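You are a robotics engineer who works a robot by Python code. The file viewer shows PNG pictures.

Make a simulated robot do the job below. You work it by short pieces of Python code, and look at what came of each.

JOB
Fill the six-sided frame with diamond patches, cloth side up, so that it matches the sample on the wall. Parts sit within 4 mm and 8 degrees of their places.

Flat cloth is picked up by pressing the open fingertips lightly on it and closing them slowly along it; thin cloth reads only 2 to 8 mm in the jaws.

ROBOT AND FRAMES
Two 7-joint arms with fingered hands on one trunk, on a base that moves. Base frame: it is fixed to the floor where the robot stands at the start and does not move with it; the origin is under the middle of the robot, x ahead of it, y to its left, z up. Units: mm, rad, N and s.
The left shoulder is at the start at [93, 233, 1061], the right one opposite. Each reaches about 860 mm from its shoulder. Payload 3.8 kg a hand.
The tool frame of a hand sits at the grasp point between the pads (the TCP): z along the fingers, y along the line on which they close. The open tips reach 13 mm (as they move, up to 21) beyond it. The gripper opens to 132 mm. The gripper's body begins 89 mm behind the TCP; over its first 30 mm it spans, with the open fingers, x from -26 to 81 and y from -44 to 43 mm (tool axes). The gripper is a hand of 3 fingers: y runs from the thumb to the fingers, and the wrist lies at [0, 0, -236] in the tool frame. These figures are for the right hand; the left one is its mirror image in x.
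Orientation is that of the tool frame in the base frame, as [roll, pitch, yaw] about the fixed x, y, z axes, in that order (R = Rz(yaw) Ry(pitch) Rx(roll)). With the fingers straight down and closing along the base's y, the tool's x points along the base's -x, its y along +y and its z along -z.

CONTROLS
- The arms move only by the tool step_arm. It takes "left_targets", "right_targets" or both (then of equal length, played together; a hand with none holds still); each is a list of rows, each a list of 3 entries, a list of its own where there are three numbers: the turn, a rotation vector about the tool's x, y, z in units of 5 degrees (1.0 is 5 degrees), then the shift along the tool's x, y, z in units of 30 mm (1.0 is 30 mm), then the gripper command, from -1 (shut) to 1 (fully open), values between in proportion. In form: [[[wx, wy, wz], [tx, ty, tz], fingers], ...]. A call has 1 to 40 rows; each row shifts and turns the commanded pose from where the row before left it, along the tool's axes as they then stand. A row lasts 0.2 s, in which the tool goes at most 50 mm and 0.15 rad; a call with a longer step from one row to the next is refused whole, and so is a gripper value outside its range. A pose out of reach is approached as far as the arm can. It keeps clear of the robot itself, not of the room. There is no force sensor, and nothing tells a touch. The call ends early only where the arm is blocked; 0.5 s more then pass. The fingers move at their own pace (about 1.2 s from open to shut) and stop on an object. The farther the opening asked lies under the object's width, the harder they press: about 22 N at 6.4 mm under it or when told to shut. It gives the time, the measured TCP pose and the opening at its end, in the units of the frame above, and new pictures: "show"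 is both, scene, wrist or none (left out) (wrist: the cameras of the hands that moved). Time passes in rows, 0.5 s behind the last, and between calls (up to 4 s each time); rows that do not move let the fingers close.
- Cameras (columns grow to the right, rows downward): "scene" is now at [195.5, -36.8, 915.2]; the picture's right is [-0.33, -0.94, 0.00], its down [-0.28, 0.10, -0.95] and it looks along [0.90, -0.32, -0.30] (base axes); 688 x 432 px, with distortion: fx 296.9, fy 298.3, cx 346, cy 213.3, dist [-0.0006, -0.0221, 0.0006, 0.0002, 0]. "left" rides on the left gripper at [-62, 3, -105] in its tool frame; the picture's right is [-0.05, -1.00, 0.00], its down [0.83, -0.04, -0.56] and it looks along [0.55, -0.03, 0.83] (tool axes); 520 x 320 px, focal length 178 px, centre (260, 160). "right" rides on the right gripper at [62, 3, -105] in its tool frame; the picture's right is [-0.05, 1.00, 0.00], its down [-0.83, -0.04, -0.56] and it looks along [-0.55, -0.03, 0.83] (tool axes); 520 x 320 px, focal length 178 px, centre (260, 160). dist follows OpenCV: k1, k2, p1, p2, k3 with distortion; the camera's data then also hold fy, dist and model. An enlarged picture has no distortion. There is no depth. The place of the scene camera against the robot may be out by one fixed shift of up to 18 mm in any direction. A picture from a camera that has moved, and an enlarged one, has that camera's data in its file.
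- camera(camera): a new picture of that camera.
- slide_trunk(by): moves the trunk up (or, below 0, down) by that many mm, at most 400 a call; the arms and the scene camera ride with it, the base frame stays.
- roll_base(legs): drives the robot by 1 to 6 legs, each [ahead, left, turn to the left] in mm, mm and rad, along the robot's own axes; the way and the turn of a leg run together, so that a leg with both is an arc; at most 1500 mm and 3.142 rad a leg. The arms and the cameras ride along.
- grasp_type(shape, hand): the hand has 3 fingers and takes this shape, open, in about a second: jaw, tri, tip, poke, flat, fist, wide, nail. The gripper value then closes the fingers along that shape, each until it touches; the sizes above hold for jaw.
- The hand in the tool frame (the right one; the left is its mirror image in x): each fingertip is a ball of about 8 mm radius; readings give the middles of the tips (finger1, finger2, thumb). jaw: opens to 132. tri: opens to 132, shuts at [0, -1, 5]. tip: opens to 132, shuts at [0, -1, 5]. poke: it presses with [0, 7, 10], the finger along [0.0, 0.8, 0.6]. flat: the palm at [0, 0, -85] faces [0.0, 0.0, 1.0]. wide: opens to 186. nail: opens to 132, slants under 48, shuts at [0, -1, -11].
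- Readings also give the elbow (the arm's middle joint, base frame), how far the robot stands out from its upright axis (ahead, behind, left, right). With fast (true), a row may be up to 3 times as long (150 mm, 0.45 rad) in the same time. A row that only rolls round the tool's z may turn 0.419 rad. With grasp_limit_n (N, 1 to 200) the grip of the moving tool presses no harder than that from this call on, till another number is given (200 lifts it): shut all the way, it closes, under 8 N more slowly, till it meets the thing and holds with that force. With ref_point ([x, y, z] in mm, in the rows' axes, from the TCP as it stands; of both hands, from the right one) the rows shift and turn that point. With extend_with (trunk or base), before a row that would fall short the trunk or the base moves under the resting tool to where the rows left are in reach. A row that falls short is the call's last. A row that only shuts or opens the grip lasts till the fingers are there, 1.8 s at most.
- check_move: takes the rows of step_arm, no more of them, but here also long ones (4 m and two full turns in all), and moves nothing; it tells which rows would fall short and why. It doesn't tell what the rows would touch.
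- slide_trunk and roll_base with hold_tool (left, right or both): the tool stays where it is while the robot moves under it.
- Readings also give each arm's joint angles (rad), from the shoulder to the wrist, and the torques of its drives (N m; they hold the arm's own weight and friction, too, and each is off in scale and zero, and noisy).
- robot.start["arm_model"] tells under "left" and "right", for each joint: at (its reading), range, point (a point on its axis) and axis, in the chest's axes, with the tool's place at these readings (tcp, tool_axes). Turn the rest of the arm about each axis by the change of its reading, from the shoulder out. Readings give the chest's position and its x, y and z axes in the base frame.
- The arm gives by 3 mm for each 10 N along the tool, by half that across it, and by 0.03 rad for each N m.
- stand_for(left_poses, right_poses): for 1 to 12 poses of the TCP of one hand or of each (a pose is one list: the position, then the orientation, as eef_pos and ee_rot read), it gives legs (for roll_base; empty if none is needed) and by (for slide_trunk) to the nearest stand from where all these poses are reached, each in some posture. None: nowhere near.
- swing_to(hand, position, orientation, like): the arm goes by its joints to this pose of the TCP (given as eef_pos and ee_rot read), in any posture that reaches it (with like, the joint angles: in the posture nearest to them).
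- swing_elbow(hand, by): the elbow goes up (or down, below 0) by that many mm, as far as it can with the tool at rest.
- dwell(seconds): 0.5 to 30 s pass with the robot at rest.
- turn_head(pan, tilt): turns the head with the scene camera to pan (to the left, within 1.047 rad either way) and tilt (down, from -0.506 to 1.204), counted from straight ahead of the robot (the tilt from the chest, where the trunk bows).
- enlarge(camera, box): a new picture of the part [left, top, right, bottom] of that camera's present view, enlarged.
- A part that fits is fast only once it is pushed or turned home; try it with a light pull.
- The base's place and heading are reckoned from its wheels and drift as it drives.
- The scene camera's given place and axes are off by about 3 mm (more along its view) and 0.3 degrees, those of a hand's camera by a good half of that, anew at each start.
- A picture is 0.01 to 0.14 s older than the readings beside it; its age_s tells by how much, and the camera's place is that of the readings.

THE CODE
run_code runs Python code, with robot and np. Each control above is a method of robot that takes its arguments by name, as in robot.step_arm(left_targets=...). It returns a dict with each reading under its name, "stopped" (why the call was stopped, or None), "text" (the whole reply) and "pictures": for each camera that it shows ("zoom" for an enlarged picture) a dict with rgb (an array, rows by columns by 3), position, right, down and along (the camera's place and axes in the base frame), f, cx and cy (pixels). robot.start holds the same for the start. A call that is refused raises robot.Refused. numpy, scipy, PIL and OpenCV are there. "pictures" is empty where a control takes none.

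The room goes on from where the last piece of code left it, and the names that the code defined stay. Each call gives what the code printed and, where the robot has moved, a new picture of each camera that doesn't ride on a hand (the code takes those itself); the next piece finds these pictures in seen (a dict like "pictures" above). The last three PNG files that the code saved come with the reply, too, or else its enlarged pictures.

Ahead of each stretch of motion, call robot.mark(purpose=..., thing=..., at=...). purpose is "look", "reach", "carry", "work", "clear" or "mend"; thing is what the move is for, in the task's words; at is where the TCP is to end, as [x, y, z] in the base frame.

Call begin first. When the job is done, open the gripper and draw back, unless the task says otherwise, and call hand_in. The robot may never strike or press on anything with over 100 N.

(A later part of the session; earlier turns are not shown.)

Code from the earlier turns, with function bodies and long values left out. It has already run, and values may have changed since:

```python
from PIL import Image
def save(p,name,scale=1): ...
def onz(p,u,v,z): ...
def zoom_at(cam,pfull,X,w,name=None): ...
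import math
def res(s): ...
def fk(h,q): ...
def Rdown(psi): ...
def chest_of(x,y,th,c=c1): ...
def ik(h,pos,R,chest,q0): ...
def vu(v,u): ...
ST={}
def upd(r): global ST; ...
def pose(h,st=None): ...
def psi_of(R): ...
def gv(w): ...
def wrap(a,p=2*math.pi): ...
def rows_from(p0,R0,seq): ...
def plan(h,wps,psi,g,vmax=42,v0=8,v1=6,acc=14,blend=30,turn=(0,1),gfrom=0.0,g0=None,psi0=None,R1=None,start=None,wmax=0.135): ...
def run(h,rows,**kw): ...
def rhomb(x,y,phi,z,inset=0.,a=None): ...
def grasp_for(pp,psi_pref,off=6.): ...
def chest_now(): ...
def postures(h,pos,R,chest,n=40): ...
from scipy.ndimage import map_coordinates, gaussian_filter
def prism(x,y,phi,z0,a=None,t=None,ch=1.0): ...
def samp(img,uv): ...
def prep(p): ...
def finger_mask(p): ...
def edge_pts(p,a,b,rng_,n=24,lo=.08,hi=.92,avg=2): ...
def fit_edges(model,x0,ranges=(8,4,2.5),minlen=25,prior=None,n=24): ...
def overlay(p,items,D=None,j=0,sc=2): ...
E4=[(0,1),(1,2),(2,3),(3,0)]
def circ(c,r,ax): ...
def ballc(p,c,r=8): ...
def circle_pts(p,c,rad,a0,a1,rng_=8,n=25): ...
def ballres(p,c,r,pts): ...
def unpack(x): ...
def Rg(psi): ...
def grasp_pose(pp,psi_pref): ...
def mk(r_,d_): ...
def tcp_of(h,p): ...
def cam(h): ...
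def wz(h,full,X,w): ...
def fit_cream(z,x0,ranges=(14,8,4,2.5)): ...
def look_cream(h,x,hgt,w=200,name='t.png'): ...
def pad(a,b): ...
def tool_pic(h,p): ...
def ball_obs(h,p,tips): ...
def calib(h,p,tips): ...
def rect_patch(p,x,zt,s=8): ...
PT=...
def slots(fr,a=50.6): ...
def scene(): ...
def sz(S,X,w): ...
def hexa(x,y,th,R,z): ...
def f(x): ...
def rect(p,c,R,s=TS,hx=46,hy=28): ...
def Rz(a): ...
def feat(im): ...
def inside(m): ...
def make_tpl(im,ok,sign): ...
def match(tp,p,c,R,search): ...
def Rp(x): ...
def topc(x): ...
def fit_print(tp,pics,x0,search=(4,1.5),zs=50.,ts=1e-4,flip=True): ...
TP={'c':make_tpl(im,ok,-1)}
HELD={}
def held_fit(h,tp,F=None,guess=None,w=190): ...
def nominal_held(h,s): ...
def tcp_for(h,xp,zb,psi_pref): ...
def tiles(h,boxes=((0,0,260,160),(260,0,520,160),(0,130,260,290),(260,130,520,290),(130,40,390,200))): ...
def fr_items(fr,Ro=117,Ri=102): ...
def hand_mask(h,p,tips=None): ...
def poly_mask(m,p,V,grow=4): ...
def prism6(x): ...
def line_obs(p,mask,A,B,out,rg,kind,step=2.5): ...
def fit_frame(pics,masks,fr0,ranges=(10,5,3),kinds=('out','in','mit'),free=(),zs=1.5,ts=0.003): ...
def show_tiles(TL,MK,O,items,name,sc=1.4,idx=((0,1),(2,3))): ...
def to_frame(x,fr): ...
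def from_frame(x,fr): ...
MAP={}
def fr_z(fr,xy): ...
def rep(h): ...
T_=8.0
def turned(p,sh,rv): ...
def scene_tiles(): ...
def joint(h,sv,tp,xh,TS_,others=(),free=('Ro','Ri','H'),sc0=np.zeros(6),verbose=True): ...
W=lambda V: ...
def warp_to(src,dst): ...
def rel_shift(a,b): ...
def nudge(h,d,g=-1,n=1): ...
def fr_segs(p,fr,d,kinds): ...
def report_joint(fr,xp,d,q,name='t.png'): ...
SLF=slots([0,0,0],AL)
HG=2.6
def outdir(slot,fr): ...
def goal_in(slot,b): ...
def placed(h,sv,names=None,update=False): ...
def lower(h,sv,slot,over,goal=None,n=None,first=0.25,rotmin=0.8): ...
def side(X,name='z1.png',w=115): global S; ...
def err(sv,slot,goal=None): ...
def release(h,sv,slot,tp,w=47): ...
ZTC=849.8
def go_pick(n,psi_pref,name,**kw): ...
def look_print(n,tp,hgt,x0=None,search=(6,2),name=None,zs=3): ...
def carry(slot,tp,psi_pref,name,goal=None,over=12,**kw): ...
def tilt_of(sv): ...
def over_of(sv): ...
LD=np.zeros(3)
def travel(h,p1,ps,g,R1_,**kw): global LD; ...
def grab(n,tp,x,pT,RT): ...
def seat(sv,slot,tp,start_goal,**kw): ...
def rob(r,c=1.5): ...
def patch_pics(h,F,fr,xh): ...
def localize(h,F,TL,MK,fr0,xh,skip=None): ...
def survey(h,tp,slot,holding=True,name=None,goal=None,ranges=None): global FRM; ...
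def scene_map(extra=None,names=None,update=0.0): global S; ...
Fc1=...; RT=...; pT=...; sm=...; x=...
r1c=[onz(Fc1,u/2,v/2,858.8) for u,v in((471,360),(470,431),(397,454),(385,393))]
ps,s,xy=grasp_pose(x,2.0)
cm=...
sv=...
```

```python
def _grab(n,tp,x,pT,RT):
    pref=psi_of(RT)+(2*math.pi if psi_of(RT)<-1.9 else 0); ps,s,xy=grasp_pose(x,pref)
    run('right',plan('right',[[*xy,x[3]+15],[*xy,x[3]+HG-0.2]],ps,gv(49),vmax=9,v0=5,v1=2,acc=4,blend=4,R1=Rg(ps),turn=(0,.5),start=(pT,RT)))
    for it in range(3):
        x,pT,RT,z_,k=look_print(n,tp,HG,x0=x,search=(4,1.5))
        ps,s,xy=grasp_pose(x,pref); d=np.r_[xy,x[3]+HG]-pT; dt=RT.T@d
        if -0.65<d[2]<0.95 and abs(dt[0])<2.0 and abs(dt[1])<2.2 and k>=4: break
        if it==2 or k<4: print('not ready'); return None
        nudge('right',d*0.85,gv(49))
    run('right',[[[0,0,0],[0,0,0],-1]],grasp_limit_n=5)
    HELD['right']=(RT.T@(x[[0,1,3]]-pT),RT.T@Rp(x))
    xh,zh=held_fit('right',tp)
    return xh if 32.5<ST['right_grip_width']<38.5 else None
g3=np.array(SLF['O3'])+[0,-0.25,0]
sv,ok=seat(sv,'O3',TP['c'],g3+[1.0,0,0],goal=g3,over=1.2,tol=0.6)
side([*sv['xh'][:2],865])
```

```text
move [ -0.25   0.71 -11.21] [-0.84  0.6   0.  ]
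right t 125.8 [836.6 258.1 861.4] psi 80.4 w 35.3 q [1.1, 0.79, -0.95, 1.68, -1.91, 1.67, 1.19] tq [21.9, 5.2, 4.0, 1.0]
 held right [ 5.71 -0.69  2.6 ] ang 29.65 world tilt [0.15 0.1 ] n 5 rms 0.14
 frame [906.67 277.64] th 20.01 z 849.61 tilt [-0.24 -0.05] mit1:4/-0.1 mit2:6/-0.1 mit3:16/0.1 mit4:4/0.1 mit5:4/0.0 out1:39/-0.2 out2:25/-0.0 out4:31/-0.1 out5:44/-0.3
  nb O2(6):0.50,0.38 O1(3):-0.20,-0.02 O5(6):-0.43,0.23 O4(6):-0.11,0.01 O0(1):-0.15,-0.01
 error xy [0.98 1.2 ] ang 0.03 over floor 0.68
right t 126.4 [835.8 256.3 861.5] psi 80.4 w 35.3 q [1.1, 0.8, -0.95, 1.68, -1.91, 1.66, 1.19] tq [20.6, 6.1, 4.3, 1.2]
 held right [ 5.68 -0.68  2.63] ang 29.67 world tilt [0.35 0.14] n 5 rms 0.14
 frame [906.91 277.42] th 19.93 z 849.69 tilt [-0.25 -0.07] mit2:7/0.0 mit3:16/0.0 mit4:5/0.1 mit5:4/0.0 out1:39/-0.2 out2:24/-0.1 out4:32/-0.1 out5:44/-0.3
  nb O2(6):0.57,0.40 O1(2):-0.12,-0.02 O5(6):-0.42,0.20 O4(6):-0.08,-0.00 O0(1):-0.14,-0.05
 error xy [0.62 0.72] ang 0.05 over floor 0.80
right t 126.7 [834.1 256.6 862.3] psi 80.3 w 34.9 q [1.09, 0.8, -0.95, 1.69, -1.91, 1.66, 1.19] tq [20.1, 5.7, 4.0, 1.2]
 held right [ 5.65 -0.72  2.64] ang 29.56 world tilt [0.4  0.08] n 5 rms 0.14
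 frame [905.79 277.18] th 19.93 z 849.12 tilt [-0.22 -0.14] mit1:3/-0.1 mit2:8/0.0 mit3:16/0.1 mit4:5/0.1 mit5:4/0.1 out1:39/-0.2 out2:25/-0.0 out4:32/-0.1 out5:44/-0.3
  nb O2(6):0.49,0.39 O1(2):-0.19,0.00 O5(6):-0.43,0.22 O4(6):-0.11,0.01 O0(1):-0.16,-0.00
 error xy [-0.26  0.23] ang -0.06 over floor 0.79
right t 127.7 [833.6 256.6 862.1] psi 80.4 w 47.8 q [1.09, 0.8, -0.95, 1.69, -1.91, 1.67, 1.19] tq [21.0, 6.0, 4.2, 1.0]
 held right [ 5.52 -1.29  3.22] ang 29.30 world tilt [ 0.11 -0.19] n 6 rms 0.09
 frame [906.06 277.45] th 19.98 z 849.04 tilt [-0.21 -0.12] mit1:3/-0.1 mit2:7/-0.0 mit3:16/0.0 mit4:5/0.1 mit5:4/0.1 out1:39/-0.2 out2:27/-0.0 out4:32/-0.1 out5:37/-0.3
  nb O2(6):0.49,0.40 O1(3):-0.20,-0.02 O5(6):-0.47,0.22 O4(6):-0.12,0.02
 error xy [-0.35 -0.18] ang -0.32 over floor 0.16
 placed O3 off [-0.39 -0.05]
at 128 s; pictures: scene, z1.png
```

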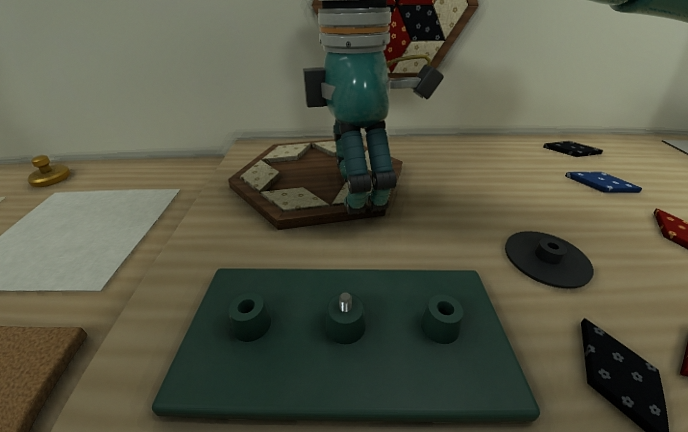

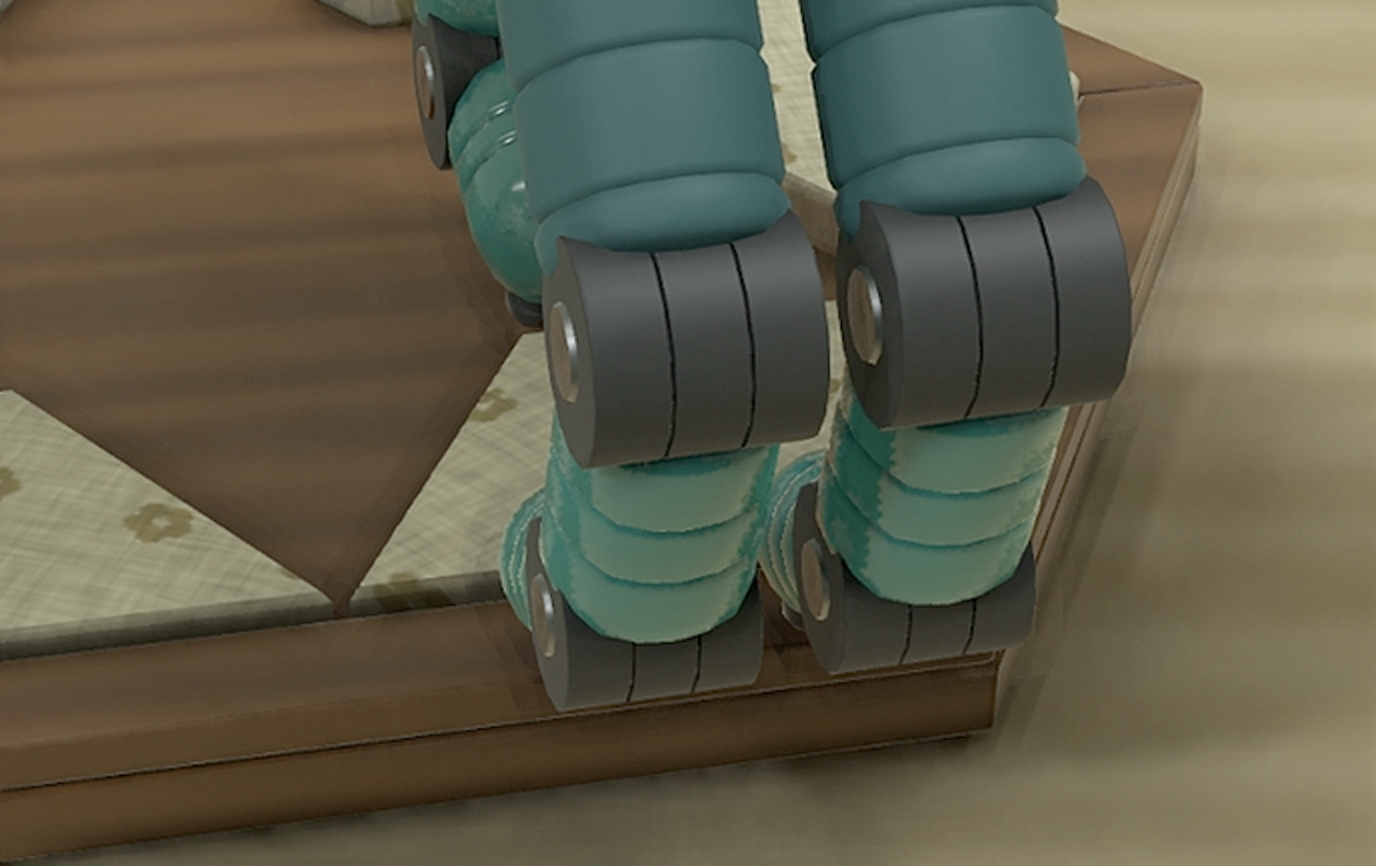

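```python
def make_template(n,sign,hgt=27,name='t.png'):
    F=cam('right'); pT,RT=tcp_of('right',F); z_=zoom_at('right',F,[*PT[n][:2],pT[2]-hgt+8],190)
    z_['_s']=gaussian_filter(z_['rgb'].astype(float)/100,(0.7,0.7,0))
    def hidden(x):
        V=rhomb(x[0],x[1],x[2],x[3]+T_-1); E=[]
        for i,k in E4:
            m=(V[i]+V[k])/2; t=V[k]-V[i]; n_=np.array([t[1],-t[0],0]); n_*=np.sign(n_@(m-[x[0],x[1],0]))
            if (z_['position']-m)@n_/np.linalg.norm(n_)<-3: E.append((i,k))
        return E
    z0=pT[2]-hgt if abs(pT[2]-hgt-ZTC)>4 else ZTC
    x,D,e=fit_edges(lambda x:[(z_,prism(*x,z0),None)],PT[n][:3],ranges=(26,14,8,4)); E=hidden(np.r_[x,z0])
    x,D,e=fit_edges(lambda x:[(z_,rhomb(x[0],x[1],x[2],x[3]+T_-1,a=49.45),E)],[*x,z0],ranges=(8,4,2.5),n=36)
    print(n,x.round(2),'res %.2f'%e,'height %.2f'%(pT[2]-x[3]),'by reading %.2f'%(pose('right')[0][2]-850.2),'edges',E)
    im,ok=rect(z_,[x[0],x[1],x[3]+T_],Rz(x[2])); tp=make_tpl(im,ok,sign); print([f_['xy'].round(1).tolist() for f_ in tp])
    Image.fromarray(overlay(z_,[(rhomb(x[0],x[1],x[2],x[3]+T_-1,a=49.45),(0,255,0)),(rhomb(x[0],x[1],x[2],x[3],a=49.45),(0,128,255))],D)).save(name)
    return tp,x
if go_pick('k3',1.4,'black diamond patch near the wall'):
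    TP['k'],x=make_template('k3',1); PT['k3']=list(x[:3])
    frs,sm=scene_map()
```

```text
k3 psi 79.0 s 1
right t 131.0 [ 833.3 -133.5  878.1] psi 78.9 w 49.1 q [0.81, 1.36, -0.74, 1.23, -1.65, 1.45, 0.22] tq [15.4, 13.6, 3.8, 0.2]
k3 [ 838.39 -124.25    0.89  849.36] res 0.06 height 28.13 by reading 27.90 edges [(0, 1), (1, 2), (3, 0)]
[[-2.1, 19.2], [2.7, 5.2], [-30.1, 2.1], [23.4, 1.9], [-11.3, 1.7], [15.7, -11.3], [-17.9, -11.6], [-1.3, -15.3]]
scene frame [9.0563e+02 2.7692e+02 3.5000e-01 8.5007e+02] [20.04 -0.12  0.07] {('mit', 0): (4, -0.86), ('mit', 1): (16, -0.2), ('mit', 2): (5, 0.18), ('mit', 3): (7, 0.23), ('mit', 4): (8, 0.88), ('mit', 5): (4, 0.96), ('out', 0): (56, -0.0), ('out', 1): (57, 0.0), ('out', 2): (58, -0.0), ('out', 4): (42, 0.05), ('out', 5): (66, -0.18)}
  O2 off goal (-0.05 0.27) -0.29 deg; vs map (0.45 0.61) -0.45 n6 rms 0.26
  O1 off goal (0.13 0.38) -0.17 deg; vs map (0.05 0.02) 0.01 n6 rms 0.20
  O5 off goal (-0.14 -0.57) -0.20 deg; vs map (-0.07 -0.02) -0.01 n6 rms 0.24
  O4 off goal (0.04 -0.35) -0.04 deg; vs map (0.07 -0.03) 0.02 n6 rms 0.23
  O0 off goal (0.07 -0.10) 0.10 deg; vs map (0.12 -0.02) -0.06 n6 rms 0.26
  O3 off goal (-0.30 0.12) -0.40 deg; vs map (0.09 0.17) -0.09 n6 rms 0.25
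at 131 s; pictures: scene, t.png
```

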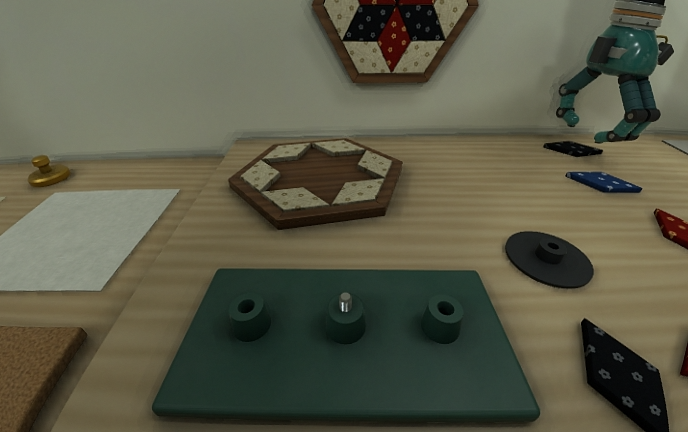

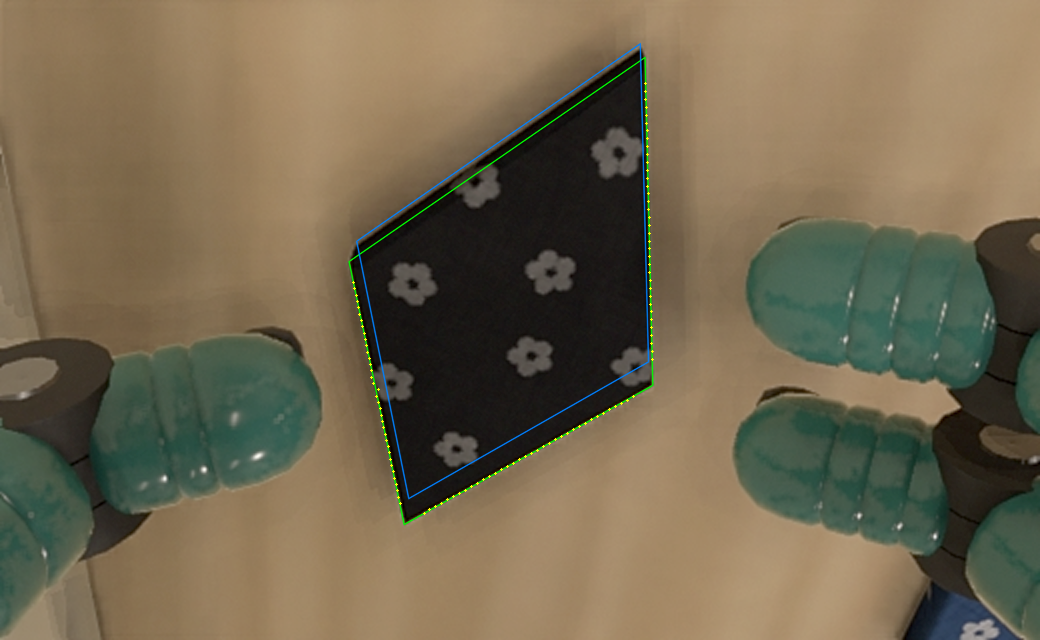

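```python
for n in sm: MAP[n]=(MAP[n][0]+0.75*(sm[n]-MAP[n][0]),MAP[n][1])
def gap(xa,xb,a=49.6):
    Pa,Pb=rhomb(*xa[:3],0,a=a)[:,:2],rhomb(*xb[:3],0,a=a)[:,:2]; best=-1e9
    for P1,P2 in((Pa,Pb),(Pb,Pa)):
        for i,k in E4:
            t=P1[k]-P1[i]; n_=np.array([t[1],-t[0]])/np.linalg.norm(t); best=max(best,((P2-P1[i])@n_).min())
    return best
def gaps(xf,M=None):
    M=M or {n:v[0] for n,v in MAP.items()}; g={n:round(gap(xf,x_),2) for n,x_ in M.items()}; return {n:v for n,v in g.items() if v<4.5}
def cur_map(sv): return {n:(sv['nb'][n][0] if n in sv['nb'] and sv['nb'][n][1]>=2 else v[0]) for n,v in MAP.items()}
def roomiest(slot,M,lim=1.6,ang=None):
    g=np.array(SLF[slot],float); best=None
    if ang is not None: g[2]=ang
    near={n:x_ for n,x_ in M.items() if gap(g,x_)<5}
    for dx in np.arange(-lim,lim+.01,.1):
        for dy in np.arange(-lim,lim+.01,.1):
            if dx*dx+dy*dy>lim*lim: continue
            v=np.array([gap(g+[dx,dy,0],x_) for x_ in near.values()]); s=-np.log(np.exp(-v/0.25).sum())*0.25-0.05*math.hypot(dx,dy)
            if best is None or s>best[0]: best=(s,g+[dx,dy,0])
    return best[1]
GOAL={n:goal_in(n,-0.6) for n in SLF if n[0]=='I'}
x,pT,RT,z_,k=look_print('k3',TP['k'],28)
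xh=grab('k3',TP['k'],x,pT,RT)
if xh is not None:
    sv=carry('I0',TP['k'],0.35,'black diamond patch to the far point of the star',goal=goal_in('I0',2),over=14)
    print(gaps(GOAL['I0']),gaps(goal_in('I0',2)))
```

```text
k3 [ 838.41 -124.23    0.89  849.36] height 28.13 in tool [-10.02  -3.94  28.14] ang -27.72 n 8 rms 0.01
right t 132.2 [ 837.2 -131.2  852.2] psi 81.2 w 49.1 q [0.8, 1.32, -0.76, 1.18, -1.67, 1.41, 0.17] tq [15.7, 13.2, 3.8, 0.2]
  k3 [ 838.96 -123.37    0.89  848.03] height 3.37 in tool [-6.68 -0.27  3.39] ang -29.95 n 8 rms 0.05
right t 132.7 [ 838.4 -130.1  850.5] psi 81.2 w 49.1 q [0.8, 1.31, -0.76, 1.18, -1.67, 1.4, 0.17] tq [16.9, 12.8, 3.8, 0.2]
  k3 [ 838.31 -123.76    0.89  849.87] height 1.31 in tool [-6.18 -0.36  1.33] ang -29.90 n 8 rms 0.04
right t 133.1 [ 837.2 -130.2  852.3] psi 81.1 w 49.1 q [0.8, 1.32, -0.76, 1.19, -1.67, 1.4, 0.18] tq [15.4, 13.1, 3.9, 0.2]
  k3 [ 837.99 -123.65    0.89  851.56] height 2.03 in tool [-5.31 -0.78  2.04] ang -29.96 n 8 rms 0.03
right t 134.3 [ 837.  -130.1  852.3] psi 81.1 w 35.1 q [0.8, 1.32, -0.76, 1.19, -1.67, 1.41, 0.18] tq [15.5, 12.3, 3.8, 0.0]
 held right [-5.62 -0.92  2.68] ang -30.10 world tilt [ 0.02 -0.2 ] n 7 rms 0.05
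I0 [941.8 269.1 874.9] psi 20.1
right t 138.2 [942.2 268.9 875.5] psi 20.1 w 34.8 q [1.27, 0.58, -0.93, 1.12, -1.94, 1.63, 1.93] tq [24.6, 5.5, 3.4, 1.2]
 held right [-5.66 -0.85  2.83] ang -30.03 world tilt [-0.86 -0.53] n 7 rms 0.09
 frame [905.94 275.94] th 20.05 z 850.24 tilt [-0.28  0.05] mit0:6/0.0 out0:17/-0.1 out1:27/0.1 out4:60/0.0 out5:38/0.0
  nb O2(3):0.72,-0.30 O1(1):0.04,-0.07 O5(2):-0.33,0.13 O4(4):-0.00,-0.07 O0(2):-0.06,-0.06
 error xy [-2.22  2.3 ] ang 0.17 over floor 14.76
{'O5': np.float64(1.26), 'O0': np.float64(0.7)} {'O5': np.float64(2.56), 'O0': np.float64(2.0)}
at 138 s; pictures: scene, t.png
```

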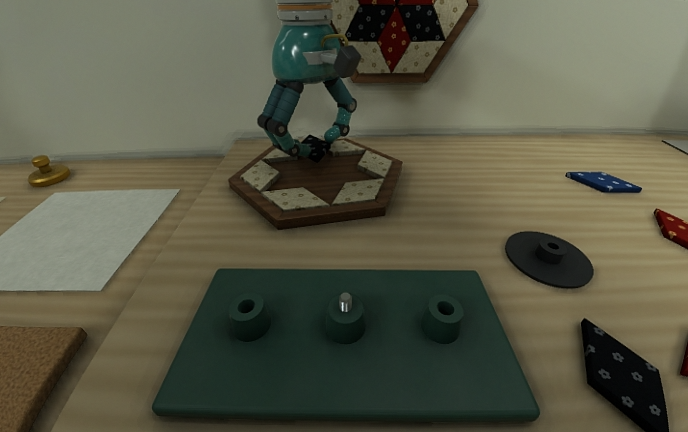

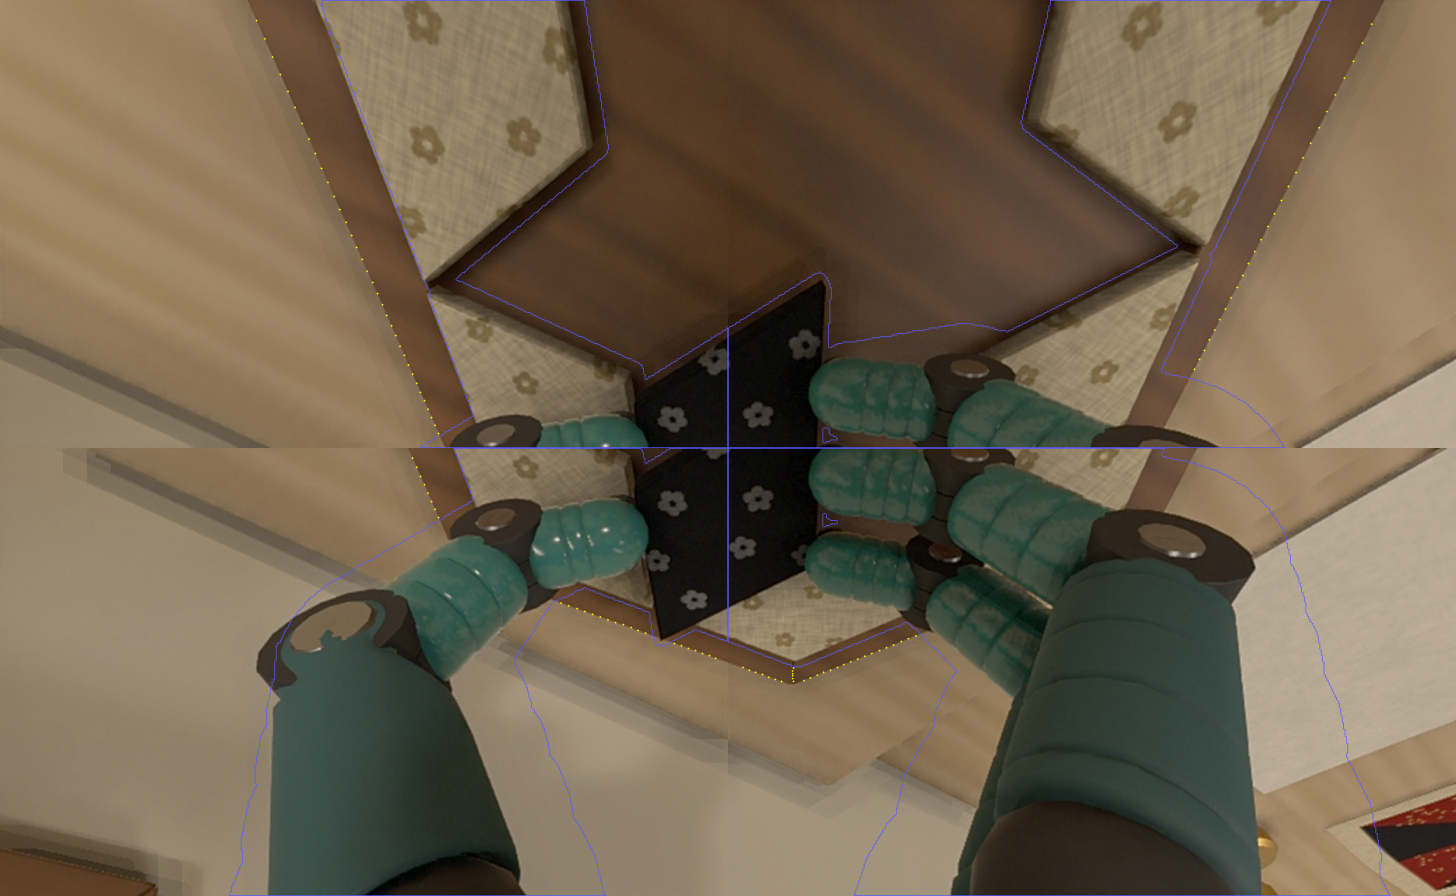

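```python
def rel_over(): return 6.35-HELD['right'][0][2]
def show_gaps(sv):
    g=gaps(to_frame(sv['xh'],sv['fr']),cur_map(sv)); print('  gaps',{k:float(v) for k,v in g.items()}); return g
g0=GOAL['I0']+[0,-0.2,0]
sv,ok=seat(sv,'I0',TP['k'],goal_in('I0',1.6)+[0,-0.3,0],goal=g0,over=rel_over(),tol=0.6)
show_gaps(sv)
side([*sv['xh'][:2],865])
```

```text
move [  1.04  -1.32 -11.19] [0.58 0.59 0.  ]
right t 139.3 [942.  267.9 865.2] psi 20.3 w 34.8 q [1.26, 0.58, -0.93, 1.1, -1.94, 1.61, 1.91] tq [24.6, 5.1, 3.3, 1.0]
 held right [-5.65 -0.85  2.83] ang -30.02 world tilt [-0.12 -0.22] n 7 rms 0.08
 frame [905.15 278.09] th 20.05 z 850.40 tilt [-0.18  0.08] mit0:6/0.0 out0:17/-0.1 out1:27/0.1 out4:51/-0.0 out5:35/0.1
  nb O2(2):0.46,-0.11 O1(1):-0.03,-0.09 O5(1):-0.27,0.14 O4(4):0.05,-0.09 O0(5):-0.04,-0.07
 error xy [-1.51  0.59] ang 0.27 over floor 4.45
right t 139.8 [943.8 267.1 865.3] psi 20.3 w 34.8 q [1.26, 0.58, -0.93, 1.09, -1.94, 1.61, 1.9] tq [24.8, 5.2, 3.4, 1.1]
 held right [-5.69 -0.86  2.86] ang -30.03 world tilt [-0.16 -0.16] n 7 rms 0.08
 frame [905.5  276.27] th 20.00 z 848.08 tilt [-0.12  0.14] mit0:4/0.2 out0:17/-0.2 out1:26/0.1 out4:51/0.1 out5:36/0.1
  nb O2(2):0.64,0.02 O1(1):0.14,-0.11 O5(1):-0.27,0.12 O4(4):0.09,-0.06 O0(5):-0.02,-0.12
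 error xy [-0.31  0.48] ang 0.17 over floor 3.41
right t 140.8 [943.6 267.1 865.2] psi 20.3 w 49.1 q [1.26, 0.58, -0.93, 1.09, -1.94, 1.61, 1.91] tq [25.4, 5.8, 3.4, 1.1]
 held right [-5.43 -1.17  5.93] ang -29.93 world tilt [0.12 0.05] n 8 rms 0.05
 frame [905.47 276.31] th 19.97 z 848.61 tilt [-0.11  0.11] mit0:6/0.2 out0:20/-0.2 out1:24/0.1 out4:46/0.1 out5:41/0.0
  nb O2(2):0.65,-0.03 O1(1):0.14,-0.14 O5(2):-0.17,0.09 O4(4):0.21,-0.01 O0(5):-0.07,-0.16
 error xy [ 0.14 -0.21] ang 0.28 over floor -0.22
 placed I0 off [ 0.06 -0.25]
  gaps {'O5': 1.13, 'O0': 0.87, 'I0': -42.95}
at 141 s; pictures: scene, z1.png
```

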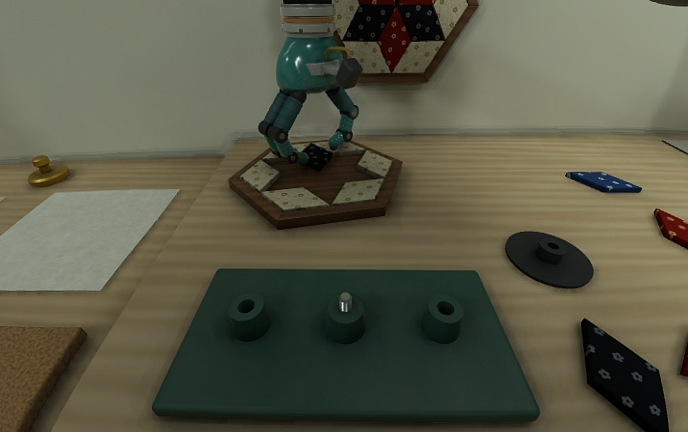

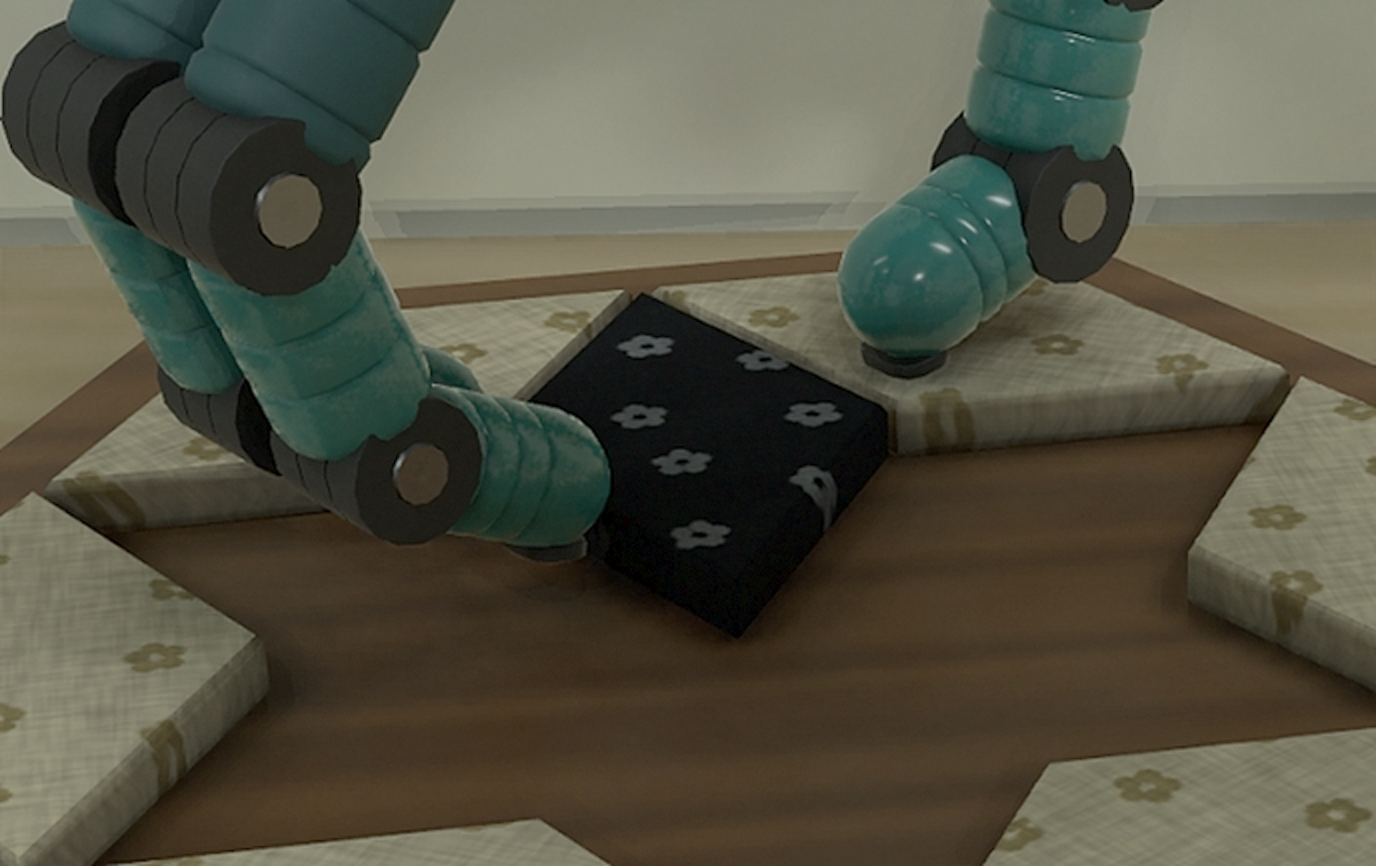

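```python
def _grab(n,tp,x,pT,RT):
    pref=psi_of(RT)+(2*math.pi if psi_of(RT)<-1.9 else 0); ps,s,xy=grasp_pose(x,pref)
    run('right',plan('right',[[*xy,x[3]+15],[*xy,x[3]+HG-0.35]],ps,gv(49),vmax=9,v0=5,v1=2,acc=4,blend=4,R1=Rg(ps),turn=(0,.5),start=(pT,RT)))
    for it in range(3):
        x,pT,RT,z_,k=look_print(n,tp,HG,x0=x,search=(4,1.5))
        ps,s,xy=grasp_pose(x,pref); d=np.r_[xy,x[3]+HG]-pT; dt=RT.T@d
        if -0.8<d[2]<1.15 and abs(dt[0])<2.0 and abs(dt[1])<2.2 and k>=4: break
        if it==2 or k<4: print('not ready'); return None
        nudge('right',d*0.7,gv(49))
    run('right',[[[0,0,0],[0,0,0],-1]],grasp_limit_n=5)
    HELD['right']=(RT.T@(x[[0,1,3]]-pT),RT.T@Rp(x))
    xh,zh=held_fit('right',tp)
    return xh if 32.5<ST['right_grip_width']<38.5 else None
if go_pick('r2',0.2,'red diamond patch'):
    TP['r'],x=make_template('r2',1); PT['r2']=list(x[:3])
    Fr2=cam('right'); save(Fr2,'right.png',2)
    frs,sm=scene_map()
```

```text
r2 psi 8.0 s 1
right t 145.0 [641.1 -38.7 878.7] psi 8.0 w 49.0 q [0.13, 1.98, -0.55, 2.17, -1.52, 0.92, 1.96] tq [7.6, 12.4, 3.0, -0.6]
r2 [ 6.4450e+02 -3.6450e+01 -3.9000e-01  8.5004e+02] res 0.09 height 28.31 by reading 28.50 edges [(0, 1), (1, 2), (3, 0)]
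[[-2.4, 19.9], [-10.9, 4.9], [-27.8, 4.6], [21.2, 2.1], [6.4, 1.1], [15.1, -11.9], [-1.8, -14.3]]
scene frame [9.0566e+02 2.7695e+02 3.5000e-01 8.4999e+02] [20.04 -0.12  0.07] {('mit', 0): (6, -0.7), ('mit', 1): (16, -0.21), ('mit', 2): (5, 0.17), ('mit', 3): (6, 0.29), ('mit', 4): (8, 0.9), ('mit', 5): (3, 1.09), ('out', 0): (56, -0.01), ('out', 1): (57, 0.04), ('out', 2): (58, 0.01), ('out', 4): (42, 0.03), ('out', 5): (66, -0.16)}
  O2 off goal (-0.09 0.34) -0.31 deg; vs map (0.07 0.23) -0.14 n6 rms 0.25
  O1 off goal (-0.04 0.41) -0.16 deg; vs map (-0.16 0.04) 0.01 n6 rms 0.22
  O5 off goal (-0.13 -0.54) -0.18 deg; vs map (-0.00 0.02) 0.01 n6 rms 0.22
  O4 off goal (0.08 -0.41) -0.01 deg; vs map (0.06 -0.06) 0.04 n6 rms 0.23
  O0 off goal (0.18 -0.16) 0.09 deg; vs map (0.14 -0.06) -0.02 n6 rms 0.29
  O3 off goal (-0.35 0.09) -0.43 deg; vs map (-0.03 0.02) -0.05 n6 rms 0.29
  I0 off goal (-0.11 -0.07) 0.33 deg; vs map (-0.17 0.18) 0.04 n8 rms 0.08
at 145 s; pictures: scene, t.png, right.png
```

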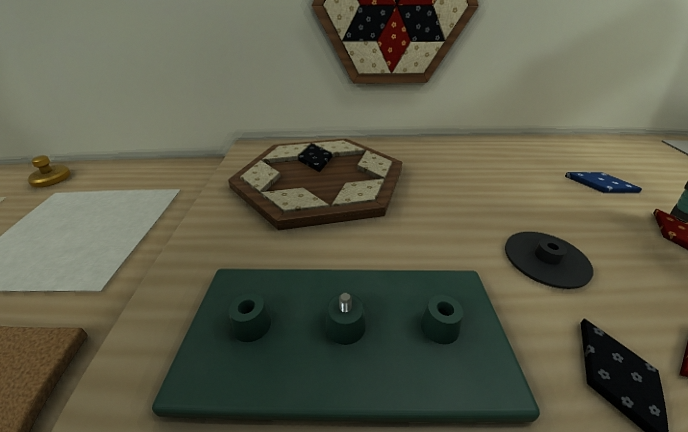

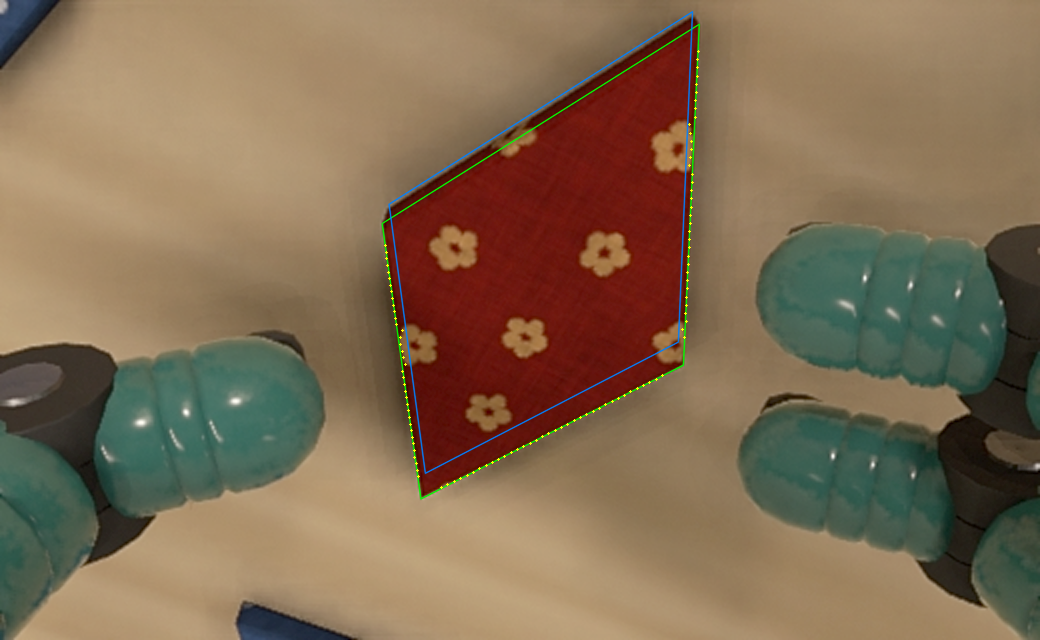

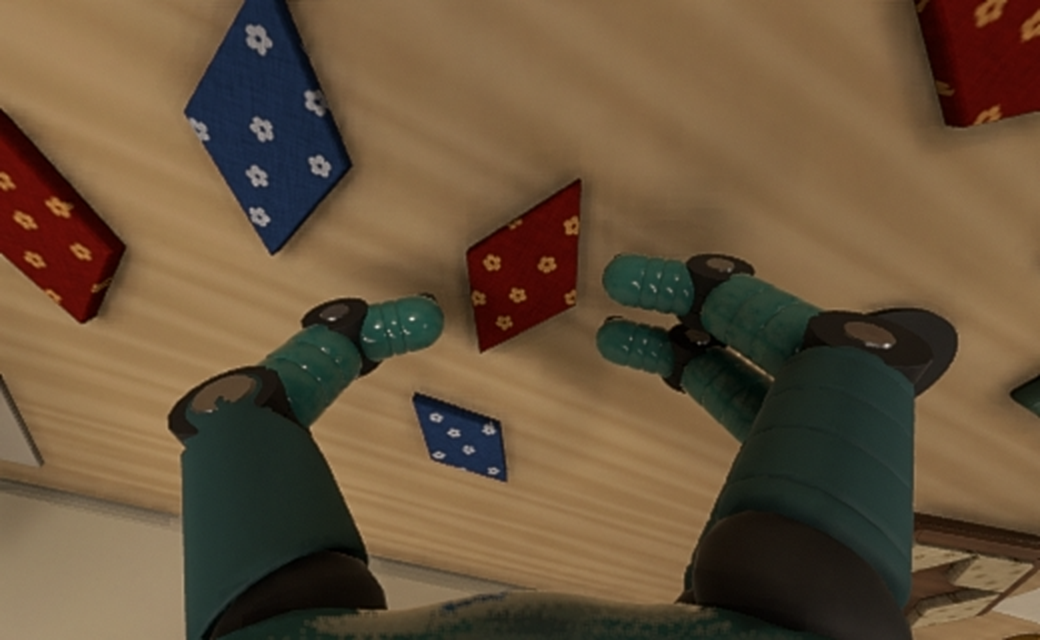

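```python
for n in sm: MAP[n]=(MAP[n][0]+0.6*(sm[n]-MAP[n][0]),MAP[n][1])
def line_up(sv,slot,tp,lim=1.6):
    g=roomiest(slot,cur_map(sv),lim); print('entry',(g-SLF[slot])[:2].round(2),gaps(g,cur_map(sv)))
    s2=dict(sv); s2['pT']=sv['pT']-0.8*LD
    lower('right',s2,slot,9.6,goal=g,n=3 if over_of(sv)>13 else 2)
    sv=survey('right',tp,slot,goal=g); show_gaps(sv); return sv,g
x,pT,RT,z_,k=look_print('r2',TP['r'],28)
xh=grab('r2',TP['r'],x,pT,RT)
if xh is not None:
    sv=carry('I1',TP['r'],1.4,'red diamond patch to the far-left point of the star',over=14)
    sv,ge=line_up(sv,'I1',TP['r'])
```

```text
r2 [ 6.4452e+02 -3.6450e+01 -3.9000e-01  8.5001e+02] height 28.33 in tool [-4.66  0.37 28.34] ang -30.30 n 7 rms 0.01
right t 146.2 [638.2 -37.6 852.5] psi 7.5 w 49.0 q [0.12, 1.88, -0.56, 2.15, -1.61, 0.96, 1.99] tq [6.7, 12.6, 3.1, -0.4]
  r2 [ 6.4507e+02 -3.6930e+01 -3.9000e-01  8.4881e+02] height 2.97 in tool [-7.15 -0.21  2.94] ang -29.82 n 7 rms 0.04
right t 147.5 [638.3 -37.1 852.6] psi 7.5 w 35.3 q [0.12, 1.88, -0.56, 2.15, -1.61, 0.95, 1.99] tq [6.4, 12.0, 2.9, -0.7]
 held right [-7.32 -0.84  2.65] ang -30.29 world tilt [-0.54 -0.27] n 5 rms 0.04
I1 [931.7 303.  874.9] psi 80.3
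right t 152.3 [932.9 301.3 873.7] psi 80.1 w 34.9 q [1.29, 0.54, -0.96, 1.14, -1.94, 1.63, 0.96] tq [24.9, 4.8, 3.5, 1.1]
 held right [-7.34 -0.97  3.47] ang -30.21 world tilt [-0.68 -0.54] n 5 rms 0.05
 frame [904.7  276.77] th 20.06 z 849.31 tilt [-0.21 -0.05] mit1:6/0.1 out0:40/0.0 out1:16/-0.1 out2:28/-0.1 out5:58/0.1
  nb O2(1):0.21,-0.05 O1(3):0.08,-0.12 O5(3):-0.16,0.18 O0(2):-0.23,0.04 O3(4):0.13,0.04 I0(8):-0.17,0.04
 error xy [ 0.65 -0.96] ang -0.21 over floor 13.19
entry [-0.8  0.1] {'O1': np.float64(1.08), 'O0': np.float64(1.67), 'I0': np.float64(1.19)}
 move [-0.89  1.42 -3.59] [0. 0. 0.]
right t 153.3 [932.1 303.1 870.2] psi 80.1 w 34.9 q [1.28, 0.53, -0.96, 1.14, -1.95, 1.63, 0.96] tq [24.9, 5.3, 3.5, 1.1]
 held right [-7.32 -0.97  3.48] ang -30.21 world tilt [-0.72 -0.53] n 5 rms 0.04
 frame [905.62 275.74] th 20.00 z 848.13 tilt [-0.15 -0.12] mit1:4/0.1 out0:39/-0.0 out1:17/-0.1 out2:28/0.1 out5:57/0.1
  nb O2(1):0.22,0.01 O1(3):0.14,-0.14 O5(3):-0.04,0.16 O0(2):-0.17,0.02 O3(4):0.16,0.11 I0(8):-0.05,0.02
 error xy [0.91 0.65] ang -0.19 over floor 8.78
  gaps {'O1': 0.86, 'O0': 0.82, 'I0': 1.47}
at 153 s; pictures: scene, t.png
```

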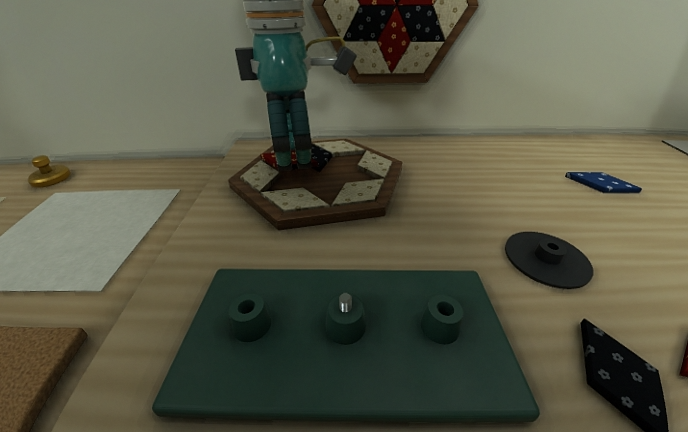

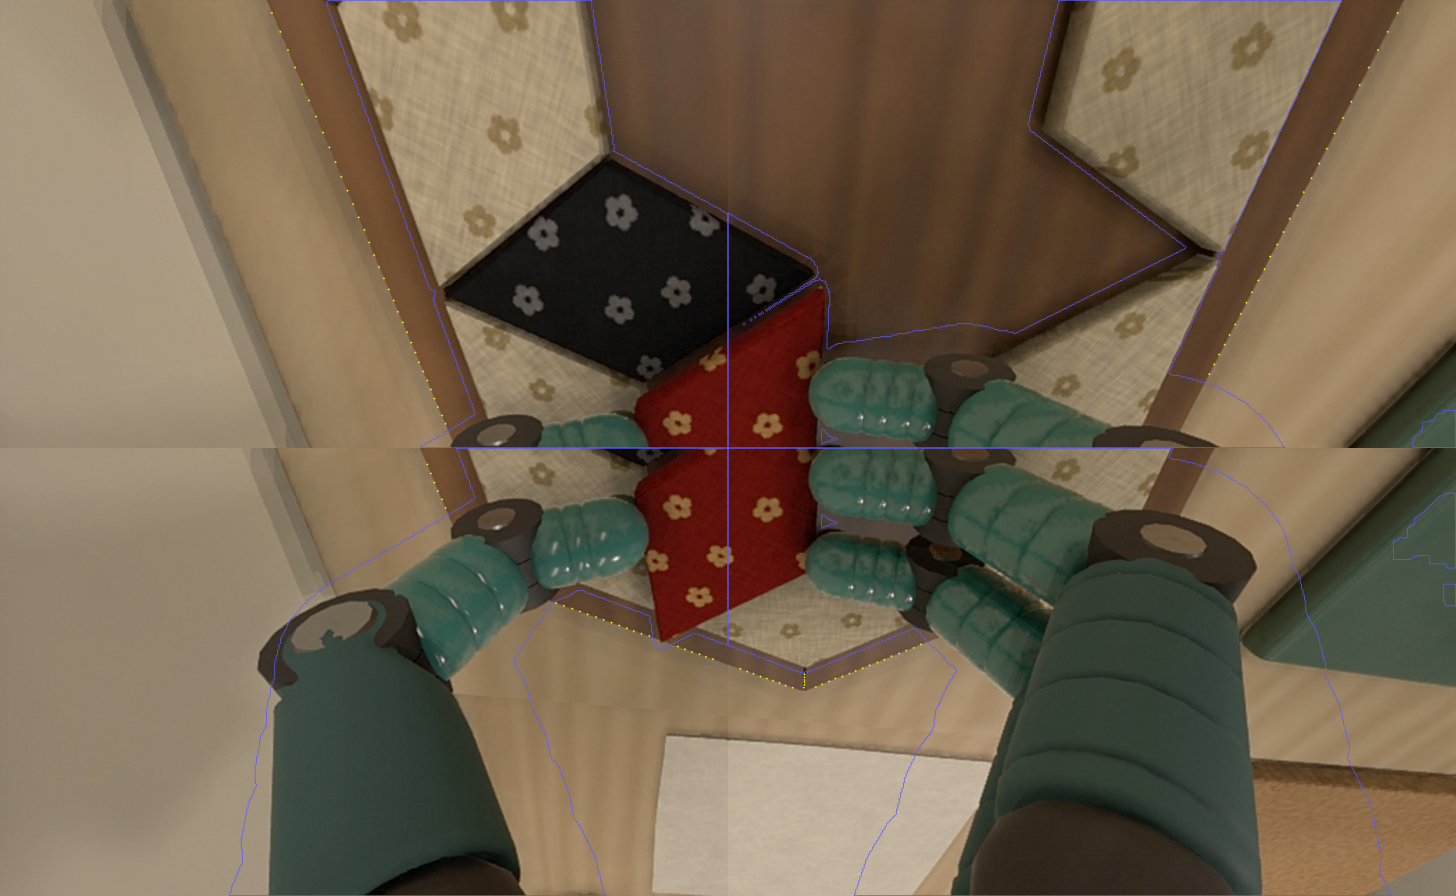

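```python
def rel_over(): return max(3.5,6.35-HELD['right'][0][2])
def insert(sv,slot,tp,ge,goal,tol=0.7):
    ov=rel_over(); e=err(sv,slot,ge); g=gaps(to_frame(sv['xh'],sv['fr']),cur_map(sv))
    if min(g.values())<0.4:
        nudge('right',[-e[0],-e[1],0]); sv=survey('right',tp,slot,goal=ge); g=show_gaps(sv); e=err(sv,slot,ge)
        if min(g.values())<0.2: return sv,False
    dz=ov-over_of(sv); pT,RT=sv['pT'],sv['RT']; c=-0.4*np.r_[e,0]
    run('right',rows_from(pT,RT,[(pT+c+[0,0,dz*f_],RT,-1) for f_ in(.3,.7,1)]))
    for it in range(3):
        sv=survey('right',tp,slot,goal=goal); g=show_gaps(sv); e=err(sv,slot,goal); o=over_of(sv)
        if tilt_of(sv)>2.5: print('tilted'); return sv,False
        if np.linalg.norm(e)<tol and o<ov+1.3: break
        if it==2: return sv,False
        nudge('right',[-e[0],-e[1],min(0,ov-o) if o>ov+0.7 else 0])
    sv=release('right',sv,slot,tp); return sv,abs(over_of(sv))<1 and tilt_of(sv)<1.5
print(ST['right_fingertips'])
g1=SLF['I1']+np.array([0.25,0.15,0]); print(gaps(g1))
sv,ok=insert(sv,'I1',TP['r'],ge,g1); print(ok)
side([*sv['xh'][:2],865])
```

```text
[[11.5, 25.5, -10.4], [-12.4, 25.2, -10.8], [-0.3, -28.7, -12.4]]
{'O1': np.float64(1.18), 'O0': np.float64(1.01), 'I0': np.float64(1.27)}
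right t 154.1 [932.2 303.1 865.1] psi 80.1 w 34.9 q [1.28, 0.53, -0.96, 1.13, -1.95, 1.62, 0.96] tq [25.0, 4.9, 3.4, 1.1]
 held right [-7.33 -0.97  3.48] ang -30.21 world tilt [-0.83 -0.47] n 5 rms 0.05
 frame [905.12 277.23] th 19.96 z 849.62 tilt [-0.21 -0.09] mit1:7/0.1 out0:37/-0.1 out1:17/-0.1 out2:27/0.2 out5:53/0.1
  nb O2(1):0.22,0.09 O1(4):0.16,-0.16 O5(3):-0.00,0.19 O0(2):-0.18,0.10 O3(4):0.16,0.21 I0(8):-0.03,0.07
 error xy [-0.23 -0.13] ang -0.20 over floor 3.79
  gaps {'O1': 1.17, 'O0': 0.79, 'I0': 1.11}
right t 155.1 [932.3 303.1 865.3] psi 80.1 w 47.7 q [1.28, 0.53, -0.96, 1.13, -1.95, 1.62, 0.96] tq [25.2, 5.4, 3.5, 1.1]
 held right [-7.1  -0.84  7.29] ang -30.13 world tilt [-0.02  0.04] n 7 rms 0.05
 frame [905.16 276.95] th 19.97 z 850.16 tilt [-0.24 -0.02] mit1:6/0.0 out0:43/-0.0 out1:20/-0.1 out2:25/-0.0 out5:50/0.0
  nb O2(1):0.26,0.02 O1(6):0.09,-0.12 O5(3):-0.11,0.23 O0(2):-0.20,0.11 O3(3):0.17,0.15 I0(8):-0.12,0.11
 error xy [-0.17  0.06] ang -0.14 over floor -0.27
 placed I1 off [-0.14  0.11]
True
at 155 s; pictures: scene, z1.png
```

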